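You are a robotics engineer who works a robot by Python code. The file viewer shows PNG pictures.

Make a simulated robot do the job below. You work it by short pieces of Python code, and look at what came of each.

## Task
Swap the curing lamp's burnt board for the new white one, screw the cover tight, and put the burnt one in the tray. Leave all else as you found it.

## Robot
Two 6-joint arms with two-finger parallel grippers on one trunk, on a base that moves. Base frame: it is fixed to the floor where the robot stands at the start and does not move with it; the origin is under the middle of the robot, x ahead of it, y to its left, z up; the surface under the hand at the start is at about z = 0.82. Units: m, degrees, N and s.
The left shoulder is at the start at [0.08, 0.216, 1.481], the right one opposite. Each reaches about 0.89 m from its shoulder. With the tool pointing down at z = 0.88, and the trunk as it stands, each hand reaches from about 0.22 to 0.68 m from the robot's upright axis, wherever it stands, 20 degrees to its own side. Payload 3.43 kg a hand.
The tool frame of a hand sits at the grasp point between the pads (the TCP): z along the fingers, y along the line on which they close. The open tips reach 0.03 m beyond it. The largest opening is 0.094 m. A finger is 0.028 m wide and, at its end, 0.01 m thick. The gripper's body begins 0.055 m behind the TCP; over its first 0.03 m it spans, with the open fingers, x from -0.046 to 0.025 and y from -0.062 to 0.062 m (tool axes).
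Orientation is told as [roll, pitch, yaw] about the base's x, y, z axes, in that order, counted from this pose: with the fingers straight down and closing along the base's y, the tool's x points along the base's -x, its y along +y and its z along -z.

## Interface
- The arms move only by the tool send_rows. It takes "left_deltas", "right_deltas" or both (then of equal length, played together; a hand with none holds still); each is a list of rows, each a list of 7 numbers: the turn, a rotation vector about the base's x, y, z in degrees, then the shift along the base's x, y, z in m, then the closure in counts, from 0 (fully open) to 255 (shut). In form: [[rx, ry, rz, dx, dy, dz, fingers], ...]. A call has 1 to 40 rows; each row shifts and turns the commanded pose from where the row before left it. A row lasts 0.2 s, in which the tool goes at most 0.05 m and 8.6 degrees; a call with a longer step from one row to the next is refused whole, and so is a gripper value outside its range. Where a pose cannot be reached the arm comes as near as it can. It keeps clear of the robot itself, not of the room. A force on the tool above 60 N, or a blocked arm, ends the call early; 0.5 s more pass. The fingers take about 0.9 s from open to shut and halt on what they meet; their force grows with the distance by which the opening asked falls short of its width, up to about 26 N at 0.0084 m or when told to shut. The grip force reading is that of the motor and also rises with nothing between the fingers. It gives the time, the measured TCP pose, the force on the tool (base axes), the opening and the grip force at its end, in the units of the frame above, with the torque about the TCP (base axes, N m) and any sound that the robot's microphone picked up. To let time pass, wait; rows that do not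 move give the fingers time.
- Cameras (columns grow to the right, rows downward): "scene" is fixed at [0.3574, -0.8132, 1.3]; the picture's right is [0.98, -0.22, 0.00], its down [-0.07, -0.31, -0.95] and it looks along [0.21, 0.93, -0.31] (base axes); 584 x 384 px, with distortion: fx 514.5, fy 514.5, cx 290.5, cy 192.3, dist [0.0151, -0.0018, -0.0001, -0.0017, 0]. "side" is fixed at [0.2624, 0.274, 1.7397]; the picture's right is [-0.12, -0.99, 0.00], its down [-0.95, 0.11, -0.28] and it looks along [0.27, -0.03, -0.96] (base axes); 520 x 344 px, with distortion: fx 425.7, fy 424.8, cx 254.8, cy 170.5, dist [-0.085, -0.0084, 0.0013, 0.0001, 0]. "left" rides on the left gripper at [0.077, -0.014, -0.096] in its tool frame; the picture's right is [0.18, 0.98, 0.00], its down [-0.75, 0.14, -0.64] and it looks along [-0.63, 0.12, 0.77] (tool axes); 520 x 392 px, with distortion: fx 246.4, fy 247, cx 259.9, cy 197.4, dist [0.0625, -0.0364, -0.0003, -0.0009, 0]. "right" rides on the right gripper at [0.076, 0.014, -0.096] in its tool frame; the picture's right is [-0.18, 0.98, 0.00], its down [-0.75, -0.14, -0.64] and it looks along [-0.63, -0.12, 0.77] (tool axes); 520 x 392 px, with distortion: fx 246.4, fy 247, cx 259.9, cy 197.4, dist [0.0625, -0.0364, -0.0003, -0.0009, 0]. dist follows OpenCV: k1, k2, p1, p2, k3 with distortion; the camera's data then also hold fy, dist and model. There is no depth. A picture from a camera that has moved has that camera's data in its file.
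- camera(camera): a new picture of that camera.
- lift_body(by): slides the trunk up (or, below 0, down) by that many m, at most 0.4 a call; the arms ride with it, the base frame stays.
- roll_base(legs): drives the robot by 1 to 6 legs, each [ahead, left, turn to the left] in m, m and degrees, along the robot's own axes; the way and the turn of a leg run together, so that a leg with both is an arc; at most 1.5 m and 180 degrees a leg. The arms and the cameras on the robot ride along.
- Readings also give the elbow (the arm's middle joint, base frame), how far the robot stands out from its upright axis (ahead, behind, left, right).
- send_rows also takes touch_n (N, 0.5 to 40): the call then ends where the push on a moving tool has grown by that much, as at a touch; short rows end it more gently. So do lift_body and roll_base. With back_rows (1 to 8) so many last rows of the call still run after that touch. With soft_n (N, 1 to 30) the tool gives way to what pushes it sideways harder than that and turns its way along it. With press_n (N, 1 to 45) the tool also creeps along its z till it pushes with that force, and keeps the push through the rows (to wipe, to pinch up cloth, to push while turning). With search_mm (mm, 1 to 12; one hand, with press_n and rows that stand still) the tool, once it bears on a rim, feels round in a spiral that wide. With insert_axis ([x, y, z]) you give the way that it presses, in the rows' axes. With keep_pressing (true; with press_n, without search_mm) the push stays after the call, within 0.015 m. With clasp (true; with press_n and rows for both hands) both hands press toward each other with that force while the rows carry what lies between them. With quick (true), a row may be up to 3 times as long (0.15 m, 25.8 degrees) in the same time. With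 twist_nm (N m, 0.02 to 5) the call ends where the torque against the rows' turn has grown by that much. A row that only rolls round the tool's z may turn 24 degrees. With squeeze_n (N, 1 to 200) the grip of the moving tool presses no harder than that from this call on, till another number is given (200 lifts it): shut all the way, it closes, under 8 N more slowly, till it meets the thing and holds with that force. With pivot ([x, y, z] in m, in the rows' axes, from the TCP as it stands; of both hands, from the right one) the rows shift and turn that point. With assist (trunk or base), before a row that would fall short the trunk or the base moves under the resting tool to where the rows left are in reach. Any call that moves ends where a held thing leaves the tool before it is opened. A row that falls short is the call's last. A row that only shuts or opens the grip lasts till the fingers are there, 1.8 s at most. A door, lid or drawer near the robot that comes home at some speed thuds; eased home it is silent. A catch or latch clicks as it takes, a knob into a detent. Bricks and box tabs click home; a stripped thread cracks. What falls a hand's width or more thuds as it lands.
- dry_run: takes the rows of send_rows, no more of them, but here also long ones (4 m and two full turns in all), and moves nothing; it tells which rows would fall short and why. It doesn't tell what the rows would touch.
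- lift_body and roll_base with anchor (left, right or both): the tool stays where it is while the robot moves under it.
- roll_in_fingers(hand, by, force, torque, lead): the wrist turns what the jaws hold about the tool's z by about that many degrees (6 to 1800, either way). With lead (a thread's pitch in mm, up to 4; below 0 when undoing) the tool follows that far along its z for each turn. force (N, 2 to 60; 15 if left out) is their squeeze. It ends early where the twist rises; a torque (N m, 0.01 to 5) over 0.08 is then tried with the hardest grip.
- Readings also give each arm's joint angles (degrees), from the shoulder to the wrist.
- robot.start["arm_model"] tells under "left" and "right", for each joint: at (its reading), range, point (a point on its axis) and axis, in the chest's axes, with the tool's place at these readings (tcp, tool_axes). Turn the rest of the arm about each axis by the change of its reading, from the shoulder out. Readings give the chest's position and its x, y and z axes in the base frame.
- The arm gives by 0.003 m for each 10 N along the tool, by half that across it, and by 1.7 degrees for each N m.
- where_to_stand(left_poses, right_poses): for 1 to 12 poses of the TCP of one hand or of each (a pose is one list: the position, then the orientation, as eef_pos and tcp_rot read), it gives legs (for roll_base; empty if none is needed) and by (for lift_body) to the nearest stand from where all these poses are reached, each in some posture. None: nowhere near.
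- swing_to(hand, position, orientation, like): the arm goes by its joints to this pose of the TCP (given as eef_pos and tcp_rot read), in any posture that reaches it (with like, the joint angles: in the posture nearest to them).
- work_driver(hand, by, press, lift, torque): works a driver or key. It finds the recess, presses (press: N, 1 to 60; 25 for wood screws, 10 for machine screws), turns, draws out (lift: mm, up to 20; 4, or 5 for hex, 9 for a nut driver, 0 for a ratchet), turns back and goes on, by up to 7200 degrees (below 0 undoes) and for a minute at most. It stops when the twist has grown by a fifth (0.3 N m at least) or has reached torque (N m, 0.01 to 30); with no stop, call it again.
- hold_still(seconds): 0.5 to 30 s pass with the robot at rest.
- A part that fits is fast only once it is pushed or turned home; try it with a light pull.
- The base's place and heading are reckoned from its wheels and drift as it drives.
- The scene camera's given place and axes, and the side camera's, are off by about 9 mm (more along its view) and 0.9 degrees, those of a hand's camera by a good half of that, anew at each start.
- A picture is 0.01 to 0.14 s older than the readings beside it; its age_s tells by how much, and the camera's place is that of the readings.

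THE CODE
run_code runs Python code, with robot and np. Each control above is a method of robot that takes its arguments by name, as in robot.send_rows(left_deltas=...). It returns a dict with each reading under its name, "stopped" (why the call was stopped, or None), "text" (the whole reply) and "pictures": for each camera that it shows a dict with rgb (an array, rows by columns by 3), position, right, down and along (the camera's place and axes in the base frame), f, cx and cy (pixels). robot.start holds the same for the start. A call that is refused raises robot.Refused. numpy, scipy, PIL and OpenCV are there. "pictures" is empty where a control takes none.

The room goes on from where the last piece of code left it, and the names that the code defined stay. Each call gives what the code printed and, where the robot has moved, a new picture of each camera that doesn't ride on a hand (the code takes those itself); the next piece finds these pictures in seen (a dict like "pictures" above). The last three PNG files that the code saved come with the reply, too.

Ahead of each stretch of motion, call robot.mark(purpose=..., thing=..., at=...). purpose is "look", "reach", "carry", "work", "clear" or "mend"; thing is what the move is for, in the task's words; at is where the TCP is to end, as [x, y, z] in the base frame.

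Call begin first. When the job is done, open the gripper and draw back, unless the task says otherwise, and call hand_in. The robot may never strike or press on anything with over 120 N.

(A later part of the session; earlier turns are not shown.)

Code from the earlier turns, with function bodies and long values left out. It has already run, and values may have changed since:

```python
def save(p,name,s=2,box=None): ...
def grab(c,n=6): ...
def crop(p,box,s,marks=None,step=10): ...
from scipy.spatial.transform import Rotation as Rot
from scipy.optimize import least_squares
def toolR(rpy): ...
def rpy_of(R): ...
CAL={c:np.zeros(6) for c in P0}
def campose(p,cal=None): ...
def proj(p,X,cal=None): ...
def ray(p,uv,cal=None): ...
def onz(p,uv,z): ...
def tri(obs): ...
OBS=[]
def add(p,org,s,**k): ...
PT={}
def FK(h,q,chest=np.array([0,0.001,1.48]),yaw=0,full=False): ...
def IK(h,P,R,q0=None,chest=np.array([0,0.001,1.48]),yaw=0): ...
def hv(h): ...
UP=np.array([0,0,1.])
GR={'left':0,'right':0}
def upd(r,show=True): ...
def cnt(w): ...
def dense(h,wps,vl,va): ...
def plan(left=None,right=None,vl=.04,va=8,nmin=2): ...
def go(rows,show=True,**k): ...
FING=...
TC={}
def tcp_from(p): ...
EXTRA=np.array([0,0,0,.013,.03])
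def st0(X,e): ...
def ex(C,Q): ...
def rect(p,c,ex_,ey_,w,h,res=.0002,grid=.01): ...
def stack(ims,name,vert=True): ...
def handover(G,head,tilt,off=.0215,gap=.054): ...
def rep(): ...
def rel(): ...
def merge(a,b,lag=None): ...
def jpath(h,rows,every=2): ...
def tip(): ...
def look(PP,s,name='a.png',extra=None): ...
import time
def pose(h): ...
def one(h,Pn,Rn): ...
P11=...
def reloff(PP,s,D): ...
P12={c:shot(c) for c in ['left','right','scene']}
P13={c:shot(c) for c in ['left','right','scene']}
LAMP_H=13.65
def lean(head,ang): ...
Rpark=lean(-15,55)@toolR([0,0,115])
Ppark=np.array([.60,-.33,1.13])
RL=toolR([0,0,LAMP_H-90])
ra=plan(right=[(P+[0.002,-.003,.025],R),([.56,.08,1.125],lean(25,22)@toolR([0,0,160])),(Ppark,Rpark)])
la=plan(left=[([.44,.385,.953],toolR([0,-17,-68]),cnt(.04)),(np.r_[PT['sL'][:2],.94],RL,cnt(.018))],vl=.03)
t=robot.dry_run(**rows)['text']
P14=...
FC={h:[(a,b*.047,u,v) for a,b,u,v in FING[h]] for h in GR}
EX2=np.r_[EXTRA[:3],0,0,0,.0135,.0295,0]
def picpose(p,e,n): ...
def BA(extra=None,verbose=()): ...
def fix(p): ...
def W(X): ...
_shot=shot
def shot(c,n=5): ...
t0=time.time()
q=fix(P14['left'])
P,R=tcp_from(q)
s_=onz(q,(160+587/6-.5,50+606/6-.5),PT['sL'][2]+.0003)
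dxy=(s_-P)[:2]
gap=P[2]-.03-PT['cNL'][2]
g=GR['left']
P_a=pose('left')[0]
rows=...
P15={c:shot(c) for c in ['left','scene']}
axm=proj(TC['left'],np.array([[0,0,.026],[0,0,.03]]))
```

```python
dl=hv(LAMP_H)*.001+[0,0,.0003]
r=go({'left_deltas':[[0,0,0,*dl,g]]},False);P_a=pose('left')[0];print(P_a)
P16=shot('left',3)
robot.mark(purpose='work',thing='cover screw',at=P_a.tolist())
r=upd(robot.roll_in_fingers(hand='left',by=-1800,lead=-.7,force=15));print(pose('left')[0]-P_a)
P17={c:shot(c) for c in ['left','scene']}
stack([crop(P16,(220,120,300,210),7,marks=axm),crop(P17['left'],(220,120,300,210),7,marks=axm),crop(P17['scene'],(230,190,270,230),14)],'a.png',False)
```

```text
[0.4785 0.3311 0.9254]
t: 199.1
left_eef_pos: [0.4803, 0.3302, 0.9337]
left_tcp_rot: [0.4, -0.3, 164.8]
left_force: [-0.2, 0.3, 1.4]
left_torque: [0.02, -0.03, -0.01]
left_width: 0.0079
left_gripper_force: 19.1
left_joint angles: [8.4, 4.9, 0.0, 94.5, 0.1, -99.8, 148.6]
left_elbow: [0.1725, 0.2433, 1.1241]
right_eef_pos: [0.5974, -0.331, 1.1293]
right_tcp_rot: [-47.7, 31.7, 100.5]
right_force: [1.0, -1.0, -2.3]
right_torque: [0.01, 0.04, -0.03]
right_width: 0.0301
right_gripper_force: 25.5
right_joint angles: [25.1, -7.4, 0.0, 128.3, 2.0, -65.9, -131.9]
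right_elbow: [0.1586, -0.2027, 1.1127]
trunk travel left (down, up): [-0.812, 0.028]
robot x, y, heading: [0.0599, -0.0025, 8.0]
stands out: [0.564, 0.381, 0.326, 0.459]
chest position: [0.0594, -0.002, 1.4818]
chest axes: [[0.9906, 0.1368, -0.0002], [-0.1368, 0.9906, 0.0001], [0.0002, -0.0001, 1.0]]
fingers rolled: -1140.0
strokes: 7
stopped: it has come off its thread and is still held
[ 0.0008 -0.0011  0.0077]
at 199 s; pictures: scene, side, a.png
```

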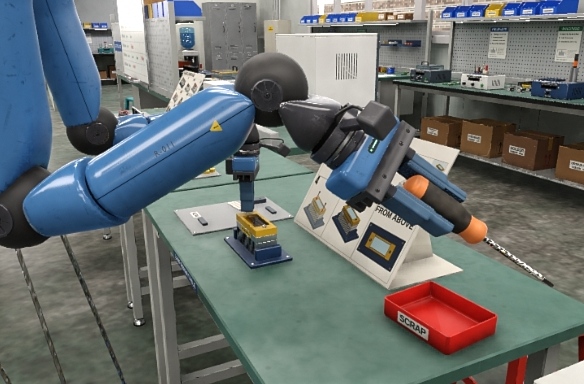

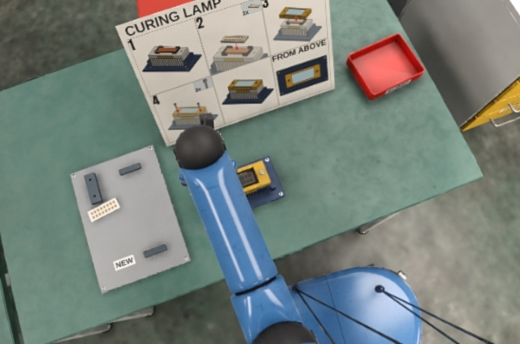

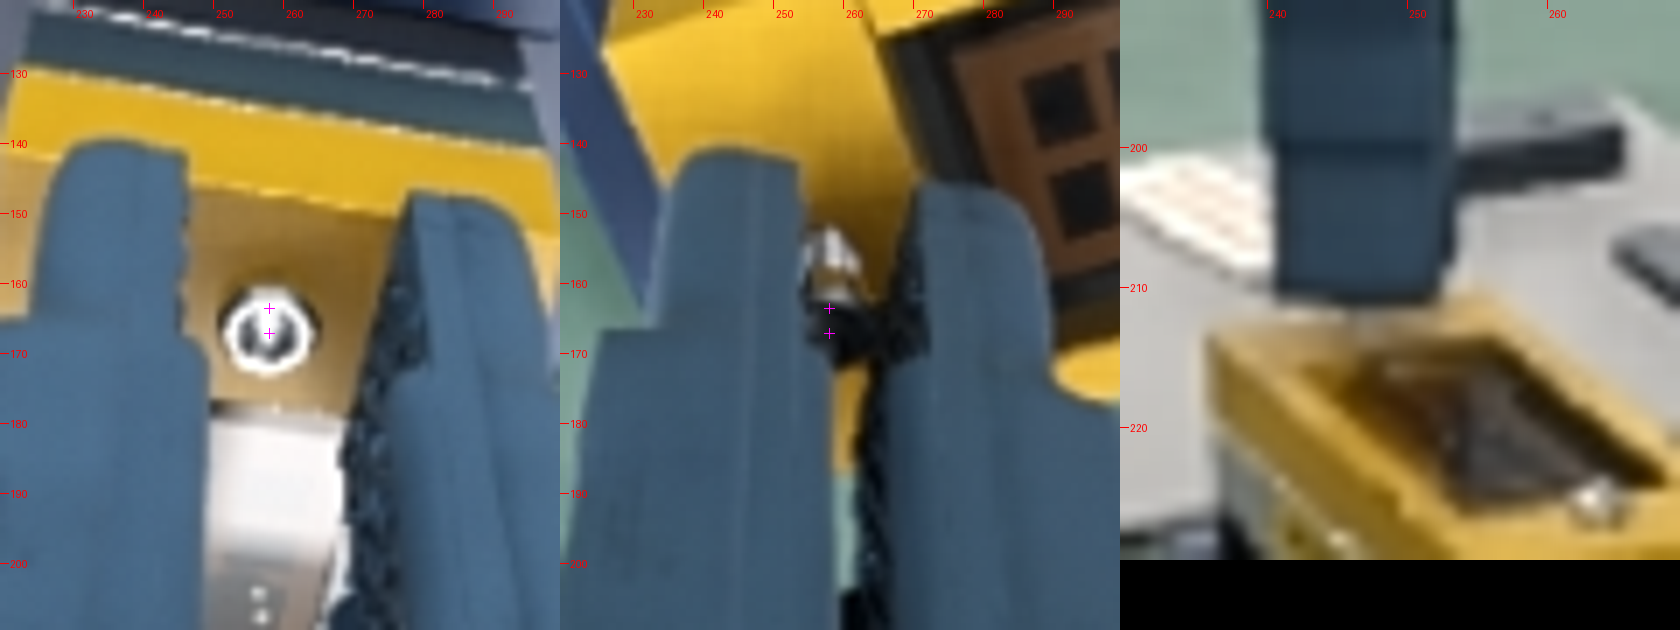

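```python
RL=toolR([0,0,LAMP_H+90]);g=round(cnt(.018))
robot.mark(purpose='clear',thing='cover screw',at=[.479,.33,.94])
r=go({'left_deltas':[[0,0,0,0,0,-.002,255],[0,0,0,0,0,-.002,255],[0,0,0,0,0,0,g]]},False,squeeze_n=15);print(r['stopped'],r['left_force'],r['left_width'])
P18=shot('left',3)
P,R=pose('left');tg=np.r_[W(PT['sR'])[:2],.938]
robot.mark(purpose='reach',thing='cover screw',at=[.5022,.2306,.925])
r=go(plan(left=[(P+[0,0,.012],R),((P+tg)/2+[0,0,.014],toolR([0,0,134])),(tg,RL)],vl=.025),False);print(r['stopped']);rep()
P19={c:shot(c) for c in ['left','scene']}
mk=np.array([PT[k] for k in ('sL','sR','cNL','cNR','cFL','cFR','bNR','bFR','bFL','wNR','wFR')])
crop(P19['left'],(160,50,360,260),6,marks=proj(fix(P19['left']),mk)).save('a.png')
stack([crop(P18,(220,120,300,210),7,marks=axm),crop(P19['scene'],(230,195,280,240),14)],'b.png',False)
```

```text
None [1.1, 0.6, 0.4] 0.0181
None
left [0.5001 0.2307 0.9373] [ -0.25  -0.01 103.5 ]
right [ 0.5975 -0.3309  1.1301] [-47.68  31.73 100.49]
at 203 s; pictures: scene, side, a.png, b.png
```

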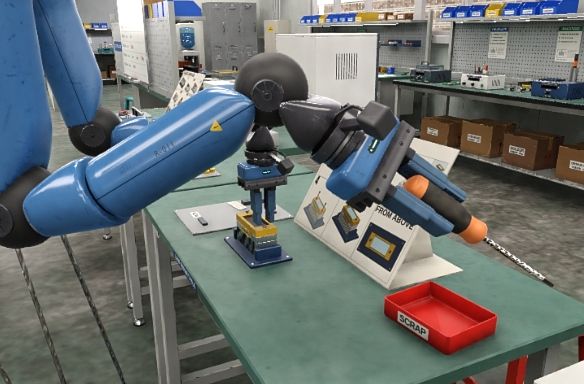

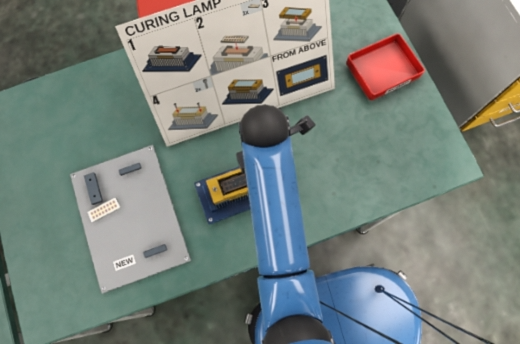

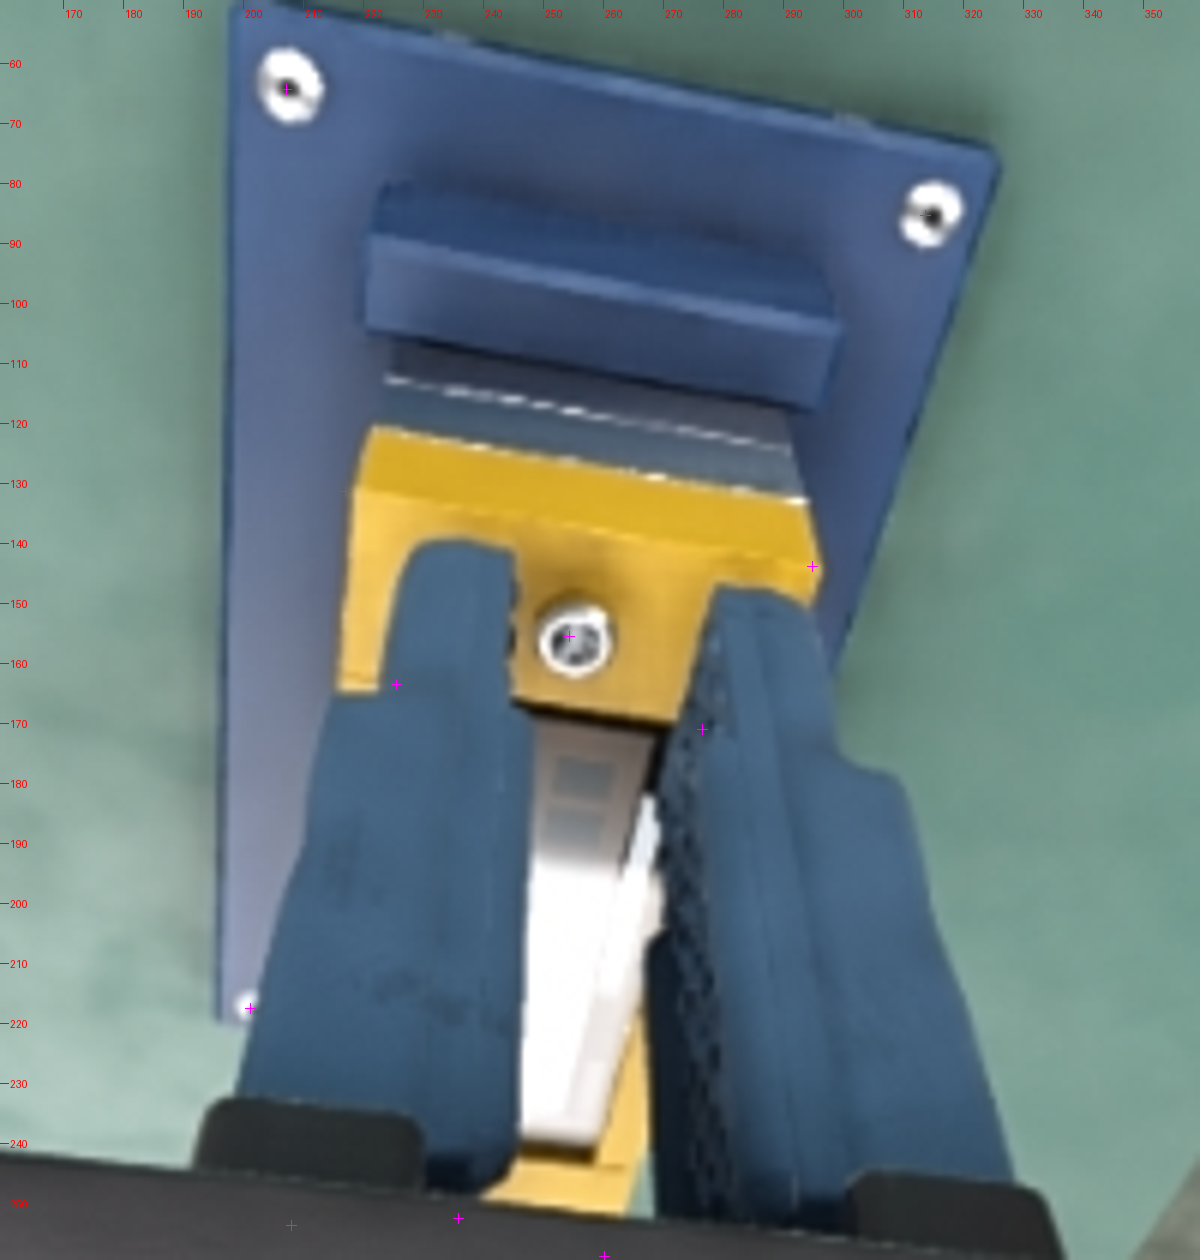

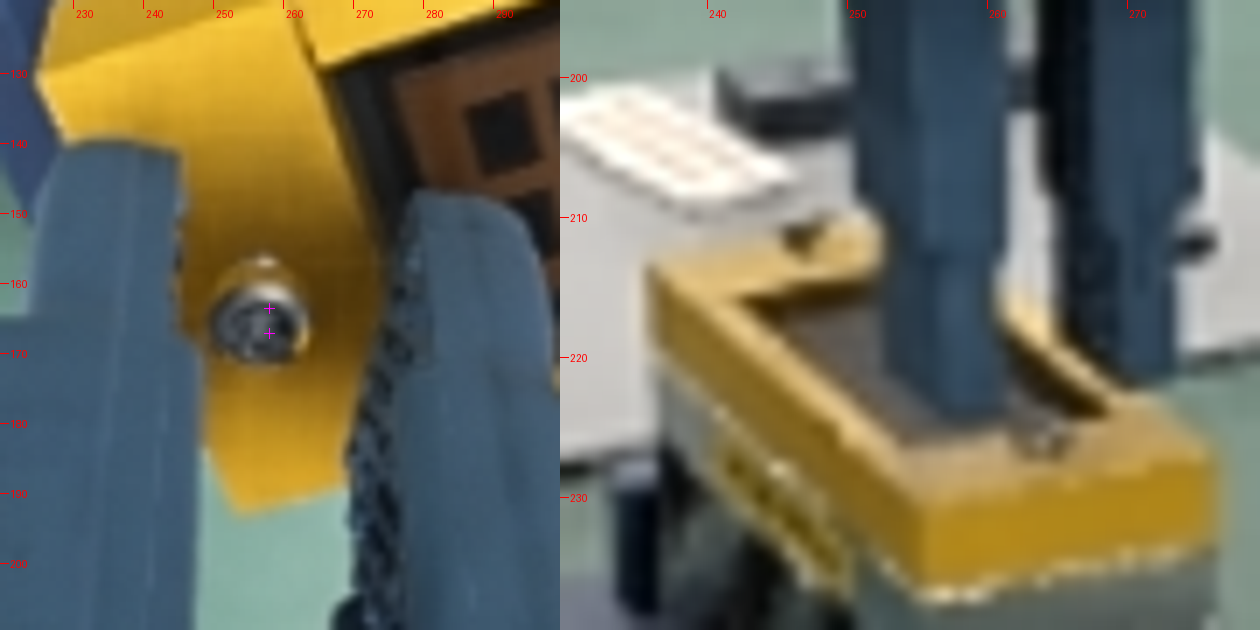

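```python
add(P19['left'],(160,50),6,bFR=(290,87),bNR=(932,215),cFR=(354,489),cNR=(823,568),cbFR=(370,430),cbNR=(806,505))
add(P15['left'],(200,110),8,cNL=(171,254),cFL=(831,353),cbNL=(196,161),cbFL=(803,255))
BA(ex,['sL','sR','cNL','cFR'])
print('touch pose',tcp_from(fix(P15['left']))[0])
q=fix(P19['left']);P,R=tcp_from(q);s_=onz(q,(160+575/6-.5,50+643/6-.5),PT['sR'][2]+.0005);dxy=(s_-P)[:2];gap=P[2]-.03-PT['cNL'][2];print(P,s_,dxy,gap)
assert np.abs(dxy).max()<.004 and .011<gap<.017
rows={'left_deltas':[[0,0,0,*(dxy*f),-(gap-.001)*k,g] for f,k in((.45,.3),(.4,.4),(.15,.22),(0,.08))]}
r=go(rows,False,touch_n=3);print(r['stopped'],r['left_force'],r['left_eef_pos']);rep()
P20={c:shot(c) for c in ['left','scene']}
stack([crop(P20['left'],(200,110,320,220),8,marks=axm),crop(P20['scene'],(245,205,285,245),16)],'a.png',False)
```

```text
extra [ 1.0237  0.5509 -1.9804 -0.1866  0.19    0.6709 13.5957 29.7409  0.8555] rms 0.5797975652215069
scene [-10.9  -4.2  -2.6] [ 0.82 -0.82  0.28] sd [2.1 2.5 3.2] [0.12 0.1  0.15]
side [ 2.2  0.1 -0.4] [ 0.29 -0.03  0.13] sd [2.6 3.2 1.6] [0.2  0.15 0.09]
left [ 0.2 -0.9 -5.6] [-0.16  0.48  0.46] sd [0.3 0.4 0.6] [0.08 0.08 0.08]
right [-3.4  2.8 -3.4] [-0.04  0.19 -0.38] sd [0.3 0.4 0.7] [0.08 0.09 0.08]
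sL [0.4779 0.3298 0.8974] [0.5 0.5 0.6] [('si', 0.3), ('sc', 0.3), ('le', 0.1), ('ri', 0.1), ('le', 0.3), ('ri', 0.4), ('ri', 0.2), ('le', 0.2)]
sR [0.5022 0.2306 0.8972] [0.4 0.4 0.6] [('si', 0.5), ('ri', 0.1), ('le', 0.3), ('sc', 0.2), ('ri', 0.4), ('ri', 0.2), ('le', 0.4), ('ri', 0.2)]
cNL [0.4514 0.3346 0.8933] [0.5 0.4 0.5] [('si', 0.3), ('le', 0.2), ('sc', 0.3), ('le', 0.2), ('ri', 0.3), ('le', 0.3), ('ri', 0.3), ('le', 0.3), ('le', 0.1), ('le', 0.4)]
cFR [0.5292 0.2261 0.8937] [0.4 0.4 0.5] [('si', 0.3), ('ri', 0.4), ('le', 0.3), ('sc', 0.2), ('ri', 0.3), ('ri', 0.2), ('le', 0.3), ('ri', 0.6), ('le', 0.4), ('le', 0.2)]
touch pose [0.477  0.3297 0.9241]
[0.5008 0.2298 0.9371] [0.5022 0.2311 0.8977] [0.0014 0.0014] 0.01377376128238983
None [0.5, 0.1, 0.2] [0.5034, 0.2334, 0.9241]
left [0.5027 0.2329 0.9243] [ -0.16   0.03 103.61]
right [ 0.5977 -0.3309  1.13  ] [-47.67  31.73 100.5 ]
at 204 s; pictures: scene, side, a.png
```

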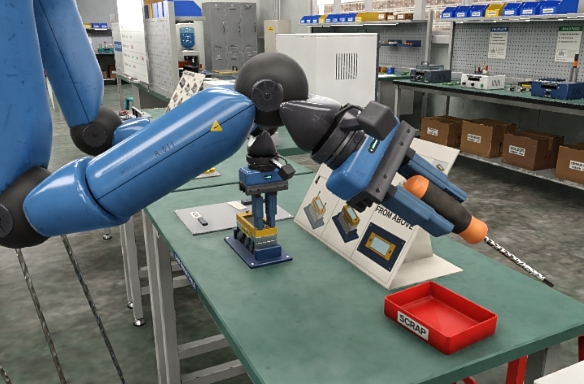

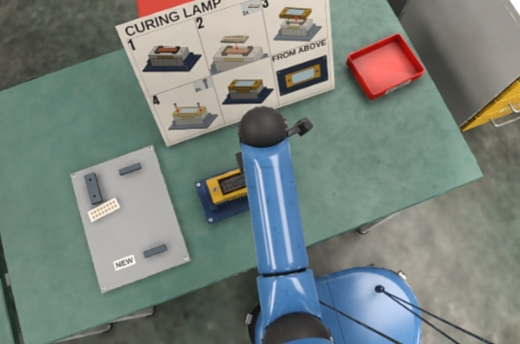

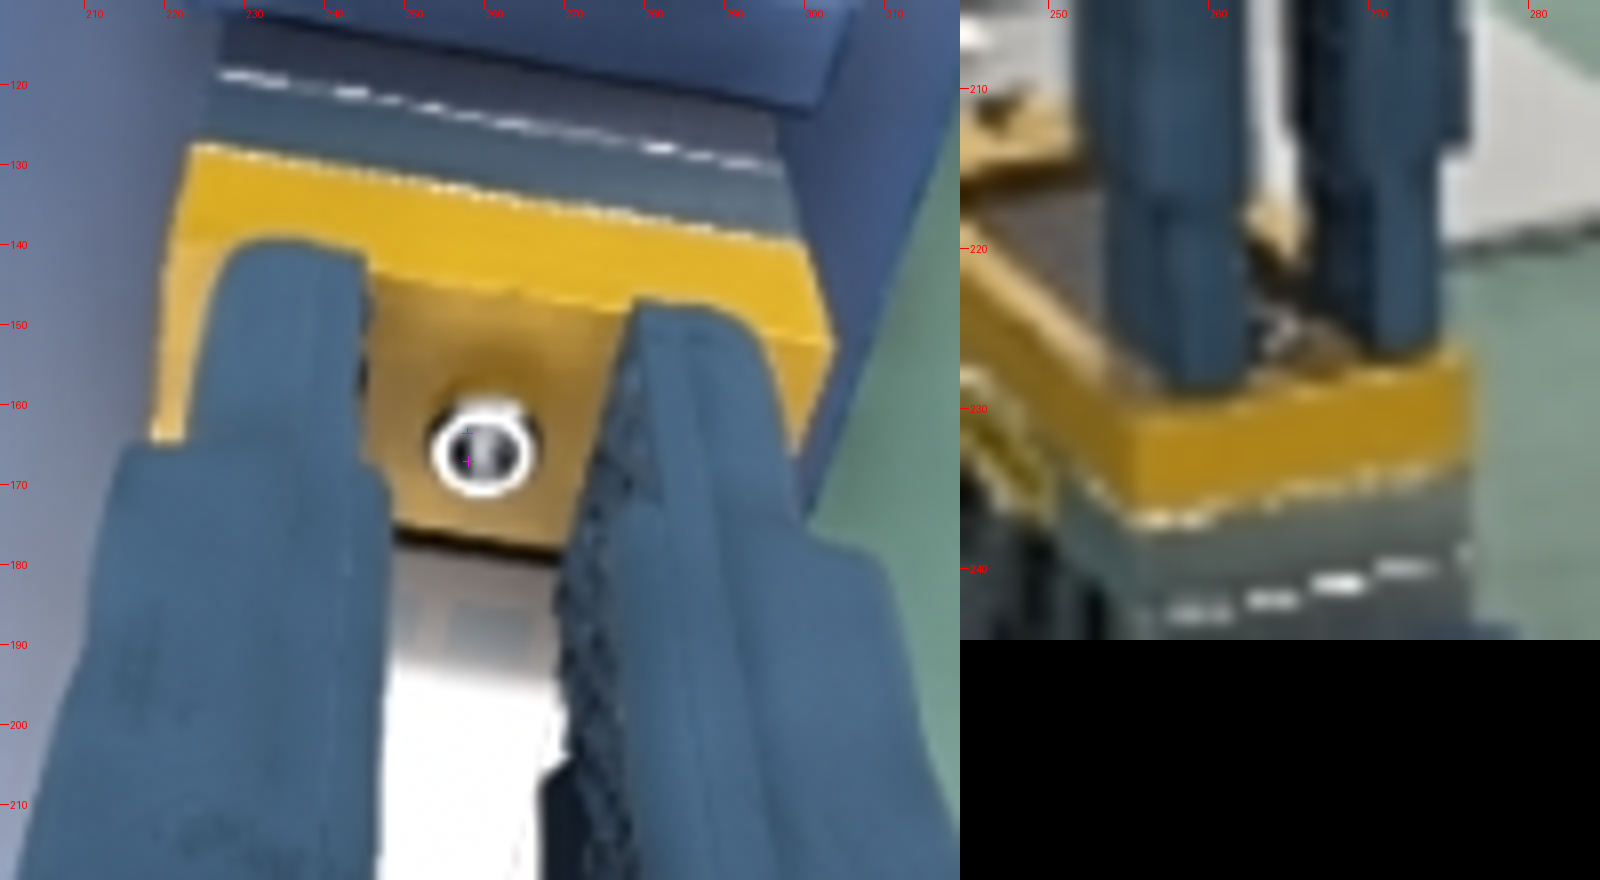

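```python
def intool(uv,z,h='left'):
    o,d=ray(TC[h],uv);return o+d*(z-o[2])/d[2]
e=intool((259.9,166.0),.0263);dl=RL@np.r_[e[:2],0];print(e,dl)
r=go({'left_deltas':[[0,0,0,*(dl*.9+[0,0,.0002]),g]]},False);P_a=pose('left')[0]
robot.mark(purpose='work',thing='cover screw',at=P_a.tolist())
r=upd(robot.roll_in_fingers(hand='left',by=-1800,lead=-.7,force=15));print(pose('left')[0]-P_a)
P21={c:shot(c) for c in ['left','scene']}
stack([crop(P21['left'],(220,120,300,210),7,marks=axm),crop(P21['scene'],(240,200,285,245),14)],'a.png',False)
```

```text
[0.0008 0.001  0.0263] [-0.0008 -0.001   0.    ]
t: 251.2
left_eef_pos: [0.5044, 0.2326, 0.933]
left_tcp_rot: [0.0, -0.7, 154.7]
left_force: [-0.6, 0.5, 0.3]
left_torque: [0.02, -0.01, 0.02]
left_width: 0.008
left_gripper_force: 19.2
left_joint angles: [-6.7, 6.5, 0.0, 92.5, -0.3, -99.6, 153.6]
left_elbow: [0.185, 0.2273, 1.1269]
right_eef_pos: [0.5975, -0.331, 1.1292]
right_tcp_rot: [-47.7, 31.7, 100.5]
right_force: [-0.1, 0.0, 0.3]
right_torque: [0.07, 0.01, -0.03]
right_width: 0.0301
right_gripper_force: 25.8
right_joint angles: [25.1, -7.4, 0.0, 128.3, 2.0, -65.9, -131.9]
right_elbow: [0.1586, -0.2027, 1.1127]
trunk travel left (down, up): [-0.812, 0.028]
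robot x, y, heading: [0.0599, -0.0025, 8.0]
stands out: [0.572, 0.381, 0.326, 0.459]
chest position: [0.0596, -0.002, 1.4818]
chest axes: [[0.9906, 0.1368, -0.0002], [-0.1368, 0.9906, 0.0001], [0.0003, -0.0001, 1.0]]
fingers rolled: -1130.0
strokes: 7
stopped: it has come off its thread and is still held
[ 0.0021 -0.0003  0.0082]
at 251 s; pictures: scene, side, a.png
```

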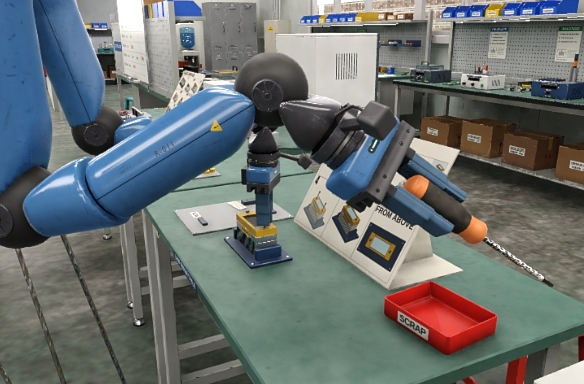

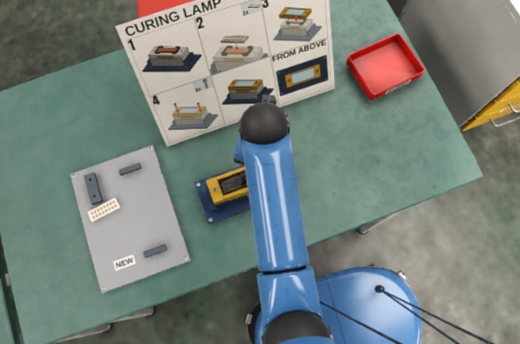

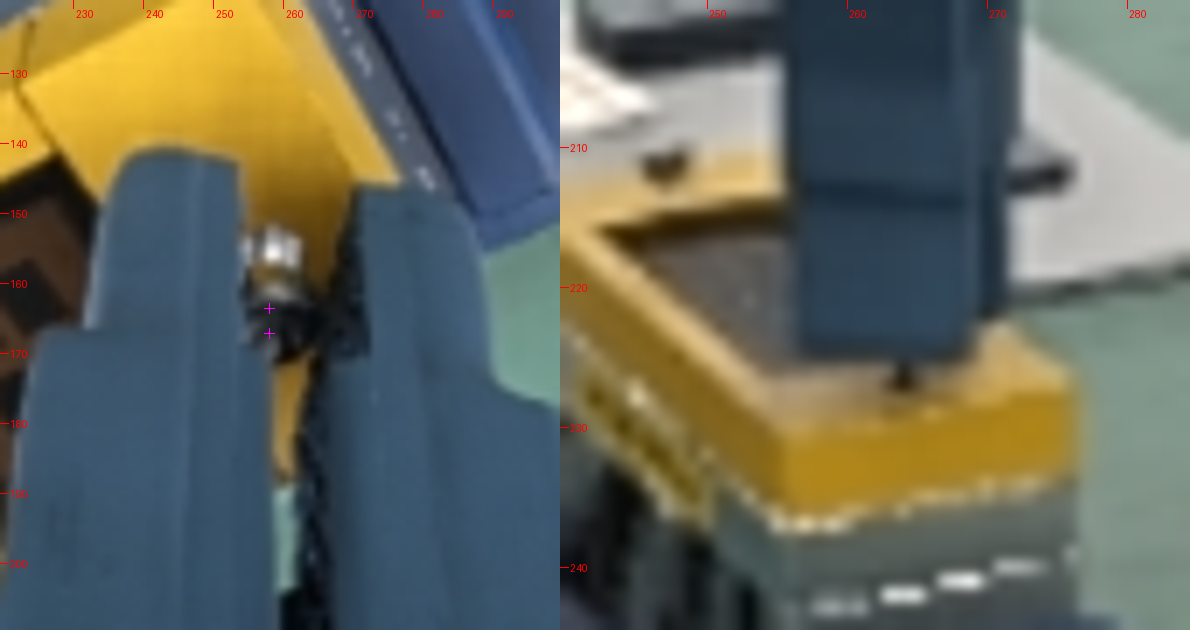

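```python
robot.mark(purpose='clear',thing='cover screw',at=[.5022,.2306,.94])
r=go({'left_deltas':[[0,0,0,0,0,-.002,255],[0,0,0,0,0,-.002,255],[0,0,0,0,0,0,g]]},False,squeeze_n=15);print(r['stopped'],r['left_force'],r['left_width'])
C=np.mean([PT[k] for k in('cNL','cNR','cFL','cFR')],0);print(C,(PT['sL']+PT['sR'])/2)
v=PT['cNL']+PT['cFL']-PT['cNR']-PT['cFR'];v2=PT['bNL']+PT['bFL']-PT['bNR']-PT['bFR'];print(np.degrees(np.arctan2(v[1],v[0])),np.degrees(np.arctan2(v2[1],v2[0])))
LAMP_H=13.75;RL=toolR([0,0,LAMP_H+90])
P,R=pose('left');tg=np.r_[W(C)[:2],.9112]
robot.mark(purpose='reach',thing='cover',at=tg.tolist())
r=go(plan(left=[(P+[0,0,.012],R,cnt(.04)),(np.r_[(P+tg)[:2]/2,.948],toolR([0,0,130]),cnt(.07)),(tg+[0,0,.027],RL),(tg,RL)],vl=.02),False);print(r['stopped'],r['left_force']);rep()
P22={c:shot(c) for c in ['left','scene']}
mk=np.array([PT[k] for k in ('sL','sR','cNL','cNR','cFL','cFR','bNR','bFR','wNR','wFR','wNL','wFL','d1','d2','d3','d4','d5')])
crop(P22['left'],(160,10,360,260),5,marks=proj(fix(P22['left']),mk)).save('a.png')
crop(P22['scene'],(225,195,290,250),14).save('b.png')
```

```text
None [0.5, 0.2, -0.7] 0.0181
[0.4902 0.2804 0.8935] [0.49   0.2802 0.8973]
103.77627192377965 103.71932205625302
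None [-0.7, -0.2, -0.4]
left [0.4904 0.2805 0.9098] [  0.1   -0.01 103.86]
right [ 0.5976 -0.3309  1.1301] [-47.67  31.73 100.5 ]
at 255 s; pictures: scene, side, a.png, b.png
```

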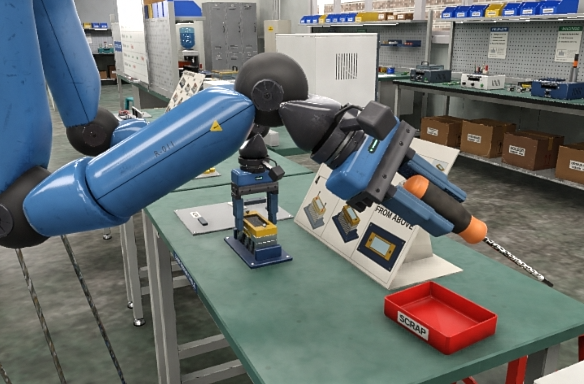

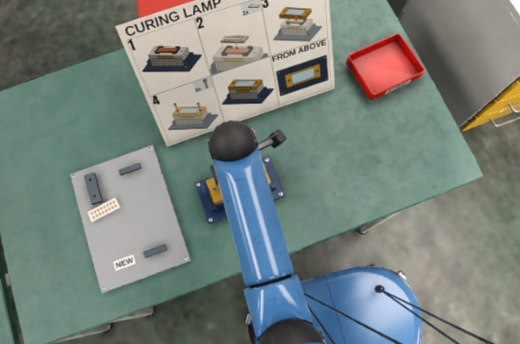

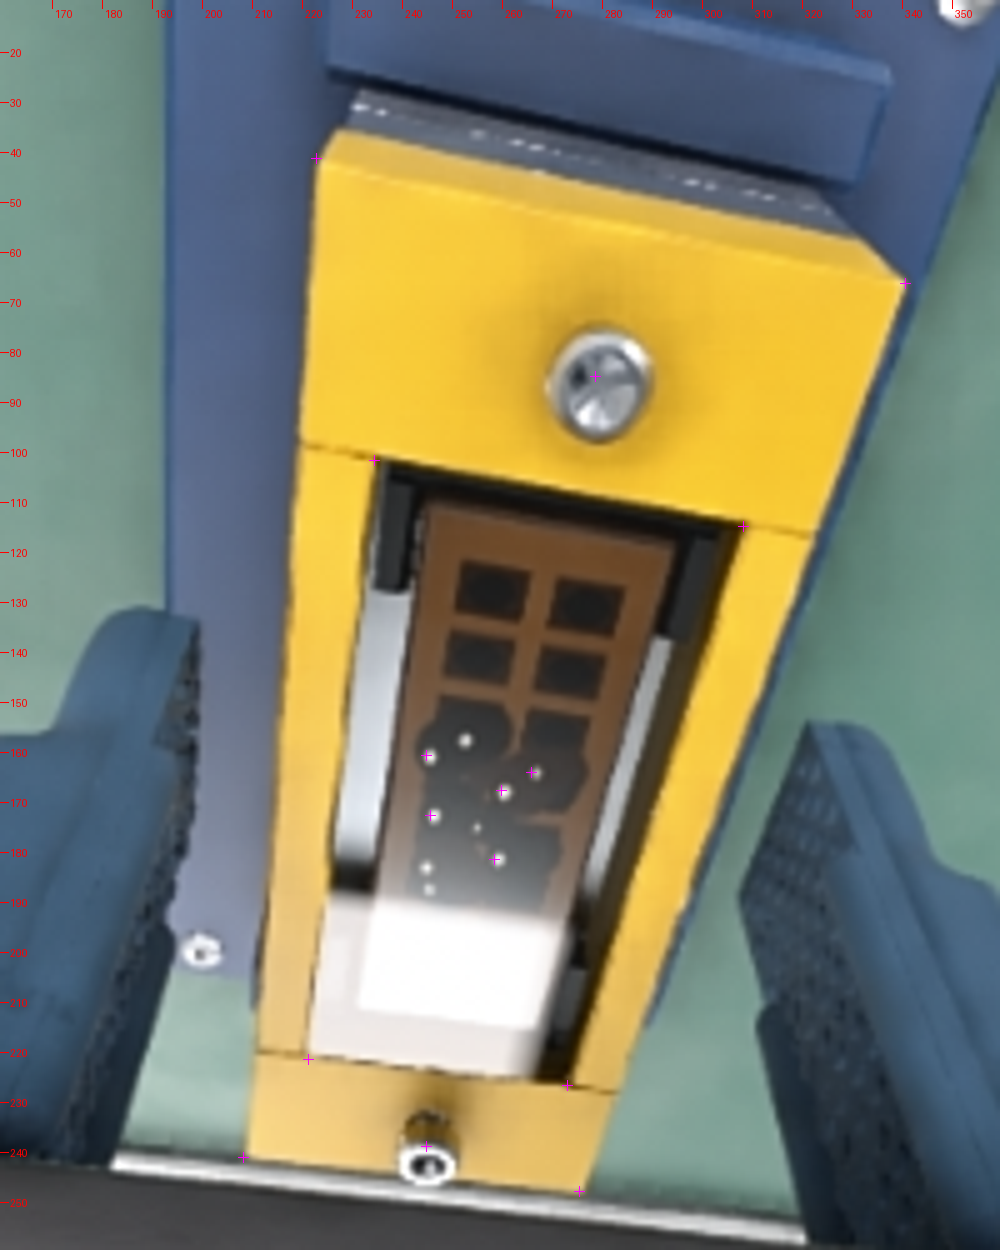

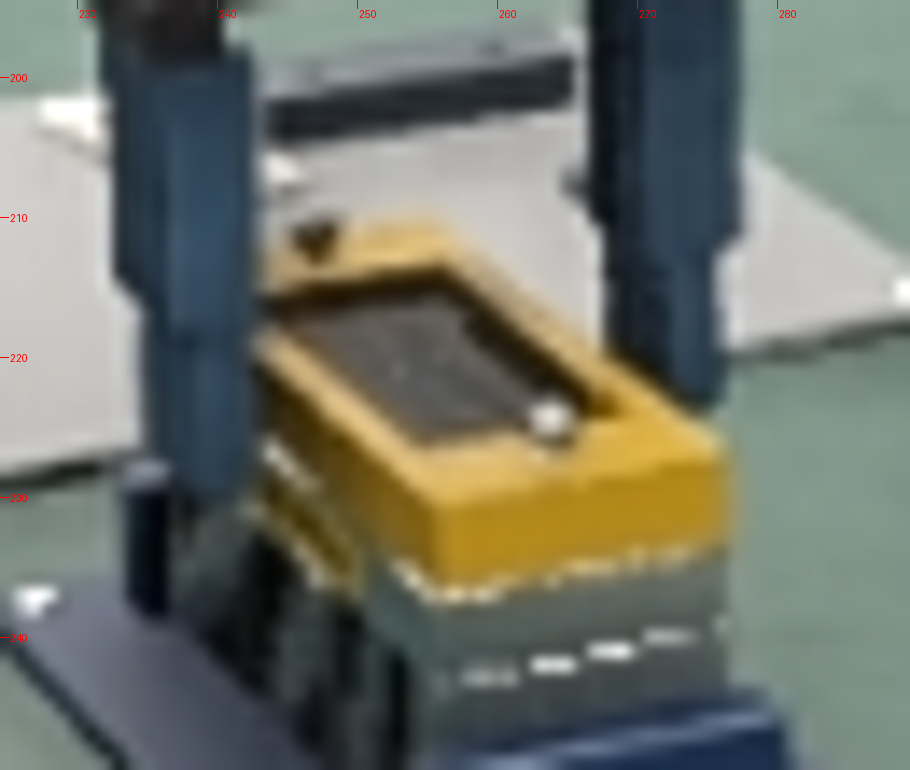

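```python
add(P22['left'],(160,10),5,cFR=(317,160),cNR=(907,283),wFR=(378,459),wNR=(747,522),cFL=(245,1157),cNL=(581,1191),bFL=(201,951),d1=(535,773),d2=(504,792),d3=(498,860),d4=(430,756),d5=(434,816),cbFR=(337,128),cbNR=(862,238))
r=go({'left_deltas':[[0,0,0,0,0,0,255]]},False,squeeze_n=18);print(r['stopped'],r['left_force'],r['left_width'],r['left_gripper_force']);rep()
P23=shot('left');COV_P=pose('left')
assert .045<r['left_width']<.052
robot.mark(purpose='carry',thing='cover',at=[.525,.105,.852])
r=go({'left_deltas':[[0,0,0,0,0,z,255] for z in(.002,.003,.004,.005,.005,.005)]},False,touch_n=6);print(r['stopped'],r['left_force'],r['left_width'],r['text'][-400:]);rep()
P24={c:shot(c) for c in ['left','scene']}
stack([crop(p,(160,10,360,260),4) for p in (P23,P24['left'])],'a.png',False)
crop(P24['scene'],(225,185,290,250),14).save('b.png')
```

```text
None [-0.4, 0.4, -0.1] 0.0496 17.2
left [0.4908 0.2809 0.9098] [ -0.23   0.16 103.77]
right [ 0.5978 -0.3308  1.1301] [-47.67  31.73 100.5 ]
stopped in row 4 (left hand): the force on the tool changed by as much as was asked; the commanded pose now lies on the row's line, as far along as the tool got [0.1, -0.2, -1.6] 0.0496  up): [-0.812, 0.028]
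robot x, y, heading: [0.0598, -0.0025, 8.0]
stands out: [0.529, 0.381, 0.326, 0.459]
chest position: [0.0565, -0.0019, 1.4798]
chest axes: [[0.9906, 0.1368, 0.0002], [-0.1368, 0.9906, 0.0002], [-0.0002, -0.0002, 1.0]]
stopped in row 4 (left hand): the force on the tool changed by as much as was asked; the commanded pose now lies on the row's line, as far along as the tool got
left [0.489  0.2812 0.9129] [ -0.37   0.18 103.82]
right [ 0.5977 -0.3318  1.1306] [-47.67  31.69 100.48]
at 258 s; pictures: scene, side, a.png, b.png
```

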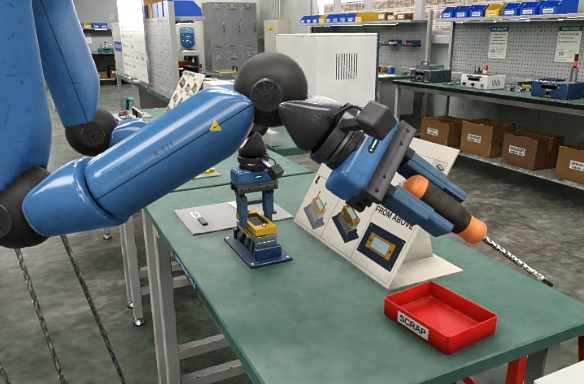

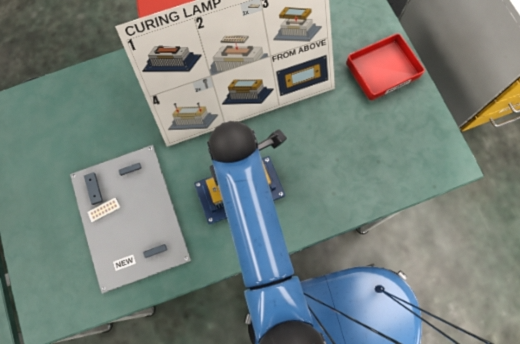

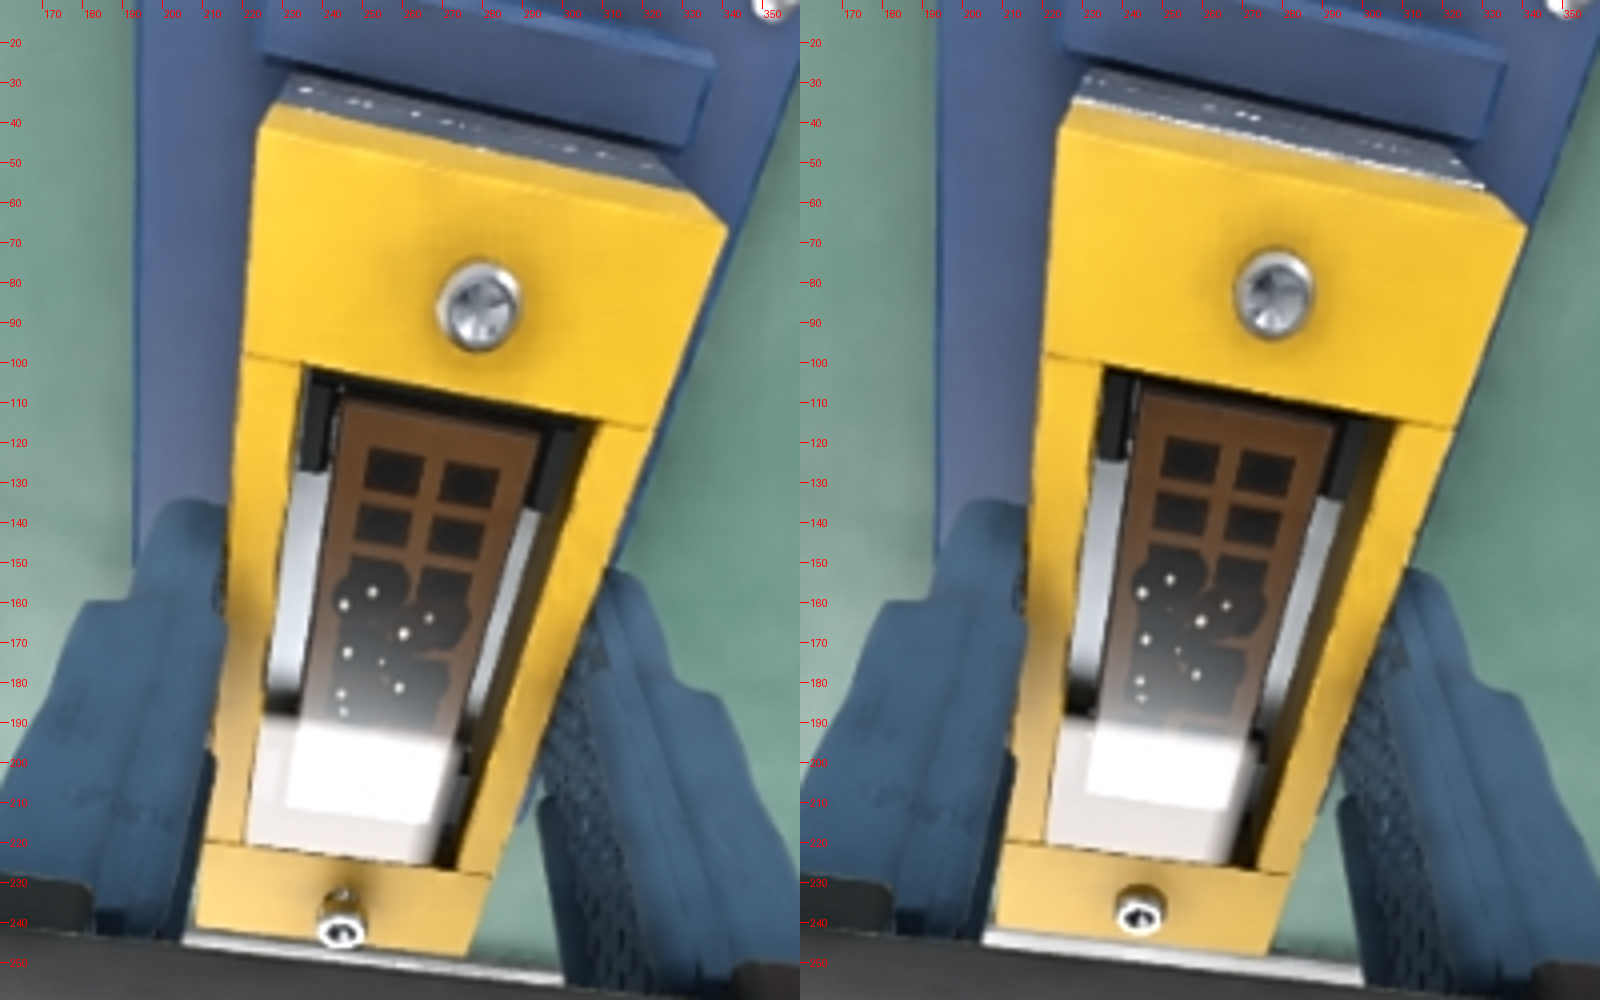

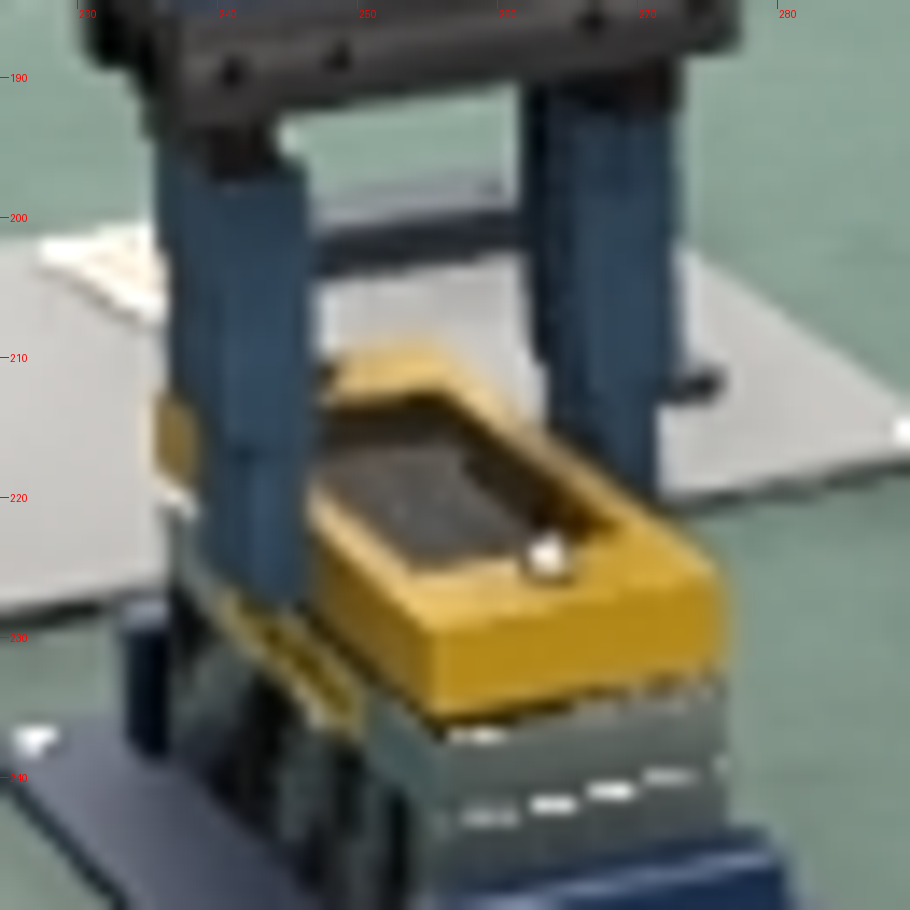

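```python
robot.mark(purpose='mend',thing='cover',at=[.49,.281,.915])
r=go({'left_deltas':[[0,0,0,0,0,z,255] for z in(.001,.001,0,0,0)]});rep()
P25={c:shot(c) for c in ['left','scene']}
stack([crop(p,(160,10,360,260),4) for p in (P24['left'],P25['left'])],'a.png',False)
```

```text
t: 258.6
left_eef_pos: [0.4897, 0.2821, 0.9137]
left_tcp_rot: [-0.3, 0.3, 103.8]
left_force: [0.1, 1.5, -3.9]
left_mean force: [0.28, 0.36, -4.21]
left_torque: [0.04, 0.0, 0.03]
left_width: 0.0496
left_gripper_force: 17.0
left_joint angles: [0.9, 4.4, 0.0, 91.7, 0.2, -95.8, 95.0]
left_elbow: [0.171, 0.2333, 1.1225]
right_eef_pos: [0.5991, -0.3311, 1.1296]
right_tcp_rot: [-47.7, 31.8, 100.7]
right_force: [-0.2, 0.6, -1.2]
right_mean force: [0.18, 0.07, -0.25]
right_torque: [0.0, 0.0, 0.04]
right_width: 0.0301
right_gripper_force: 25.7
right_joint angles: [25.1, -7.4, 0.0, 128.3, 2.0, -65.9, -131.9]
right_elbow: [0.1602, -0.1984, 1.1164]
left joints allow a turn about the tool's z of: [260.0, -70.0]
trunk travel left (down, up): [-0.812, 0.028]
robot x, y, heading: [0.0599, -0.0025, 8.0]
stands out: [0.53, 0.381, 0.326, 0.459]
chest position: [0.0596, -0.0011, 1.4799]
chest axes: [[0.9906, 0.1368, -0.0006], [-0.1368, 0.9906, -0.0002], [0.0006, 0.0002, 1.0]]
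left [0.4888 0.2814 0.9134] [ -0.16   0.24 103.83]
right [ 0.5988 -0.3312  1.1302] [-47.59  31.7  100.63]
at 259 s; pictures: scene, side, a.png
```

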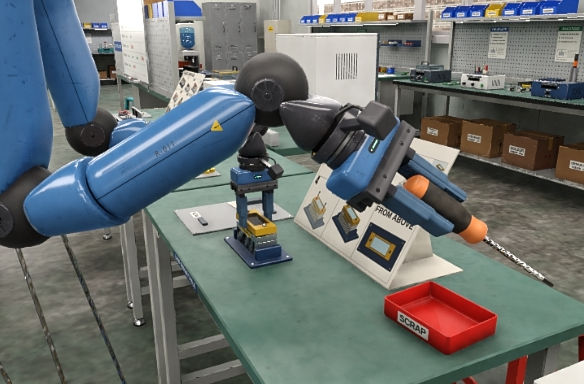

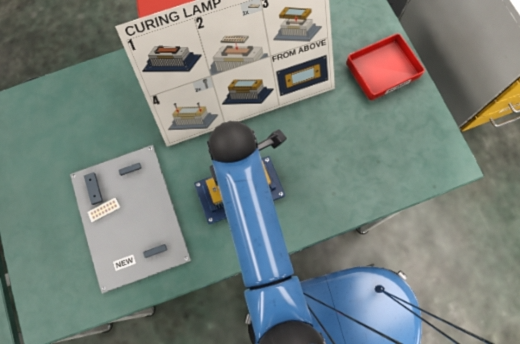

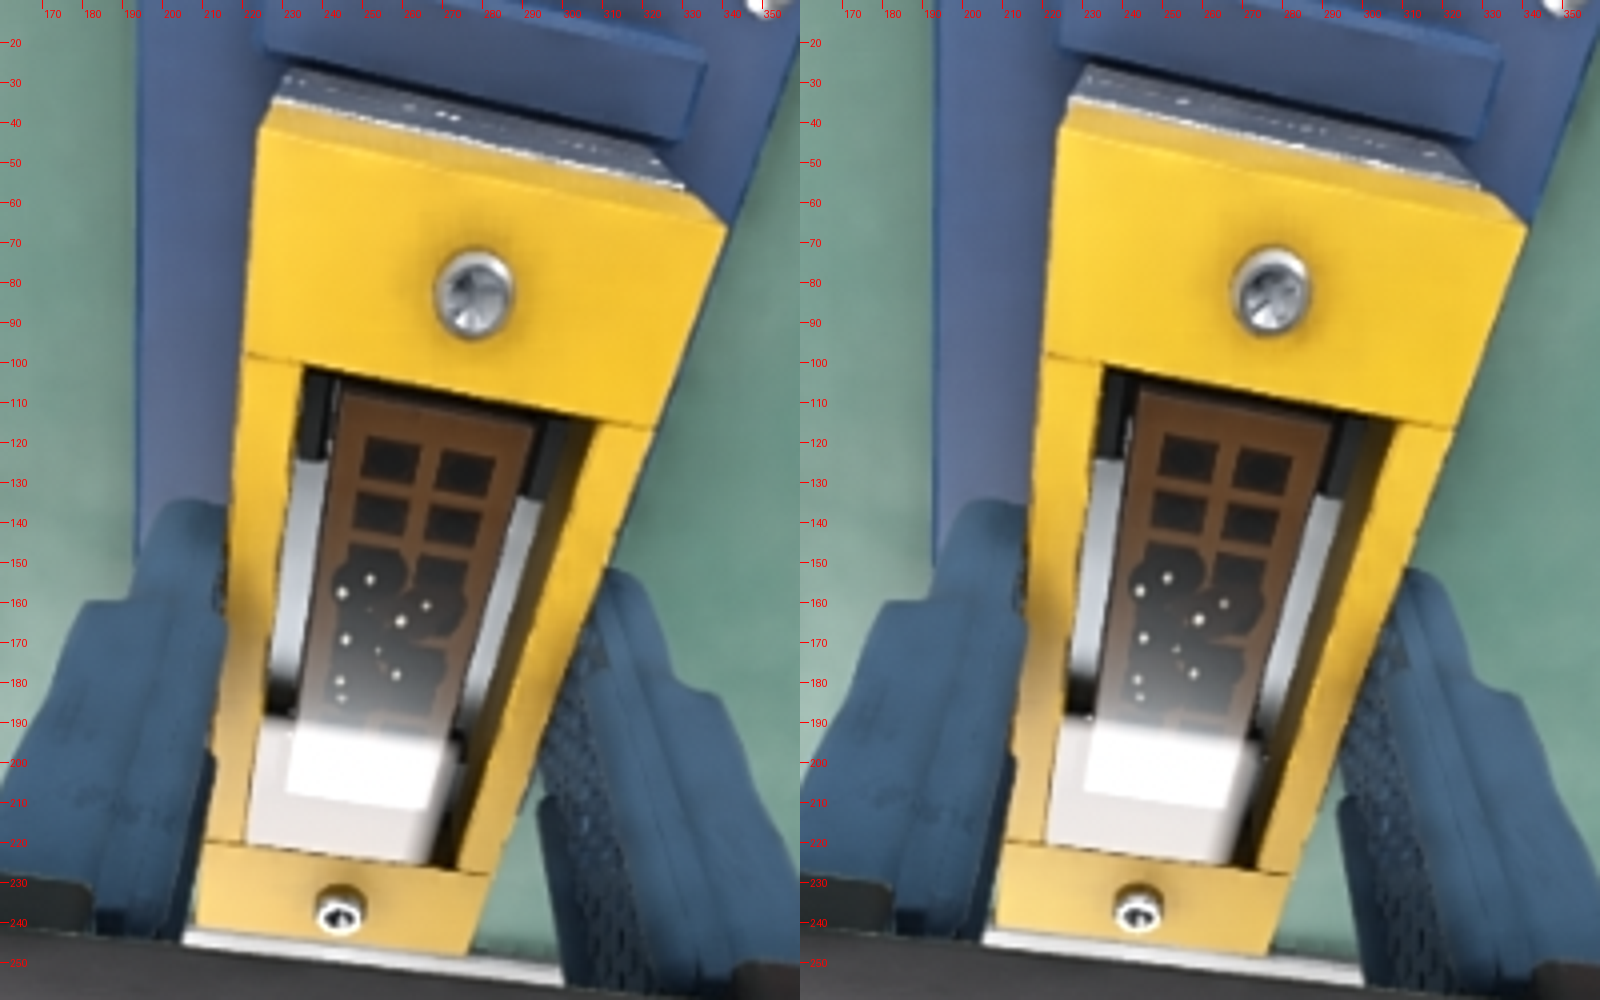

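```python
robot.mark(purpose='mend',thing='cover',at=[.4902,.2804,.91])
r=go({'left_deltas':[[0,0,0,0,0,z,255] for z in(-.002,-.002,-.0013)]+[[0,0,0,0,0,0,round(cnt(.064))]]},False);print(r['stopped'],r['left_force'],r['left_width']);rep()
P26=shot('left',3)
P,R=pose('left');tg=np.r_[W(PT['sL'])[:2],.939]
robot.mark(purpose='reach',thing='cover screw',at=[.4779,.3298,.926])
g=round(cnt(.018))
r=go(plan(left=[(P+[0,0,.022],RL),(np.r_[(P+tg)[:2]/2,.944],RL,cnt(.058)),(tg,RL,g)],vl=.015),False);print(r['stopped'],r['left_force'],r['left_width']);rep()
P27={c:shot(c) for c in ['left','scene']}
mk=np.array([PT[k] for k in ('sL','sR','cNL','cNR','cFL','cFR','bNL','bFL','wNR','wFR','wNL','wFL','d1','d2','d3','d4','d5')])
crop(P27['left'],(160,0,360,220),6,marks=proj(fix(P27['left']),mk)).save('a.png')
stack([crop(p,(160,10,360,260),3) for p in (P22['left'],P26)],'b.png',False)
```

```text
None [-1.1, 0.2, -0.2] 0.0637
left [0.4892 0.2812 0.9106] [ -0.31   0.26 103.79]
right [ 0.5984 -0.3316  1.1301] [-47.6   31.64 100.53]
None [0.1, 0.1, 0.0] 0.0217
left [0.4763 0.3314 0.9372] [  0.33  -0.15 103.67]
right [ 0.5984 -0.3316  1.1302] [-47.6   31.64 100.52]
at 262 s; pictures: scene, side, a.png, b.png
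```

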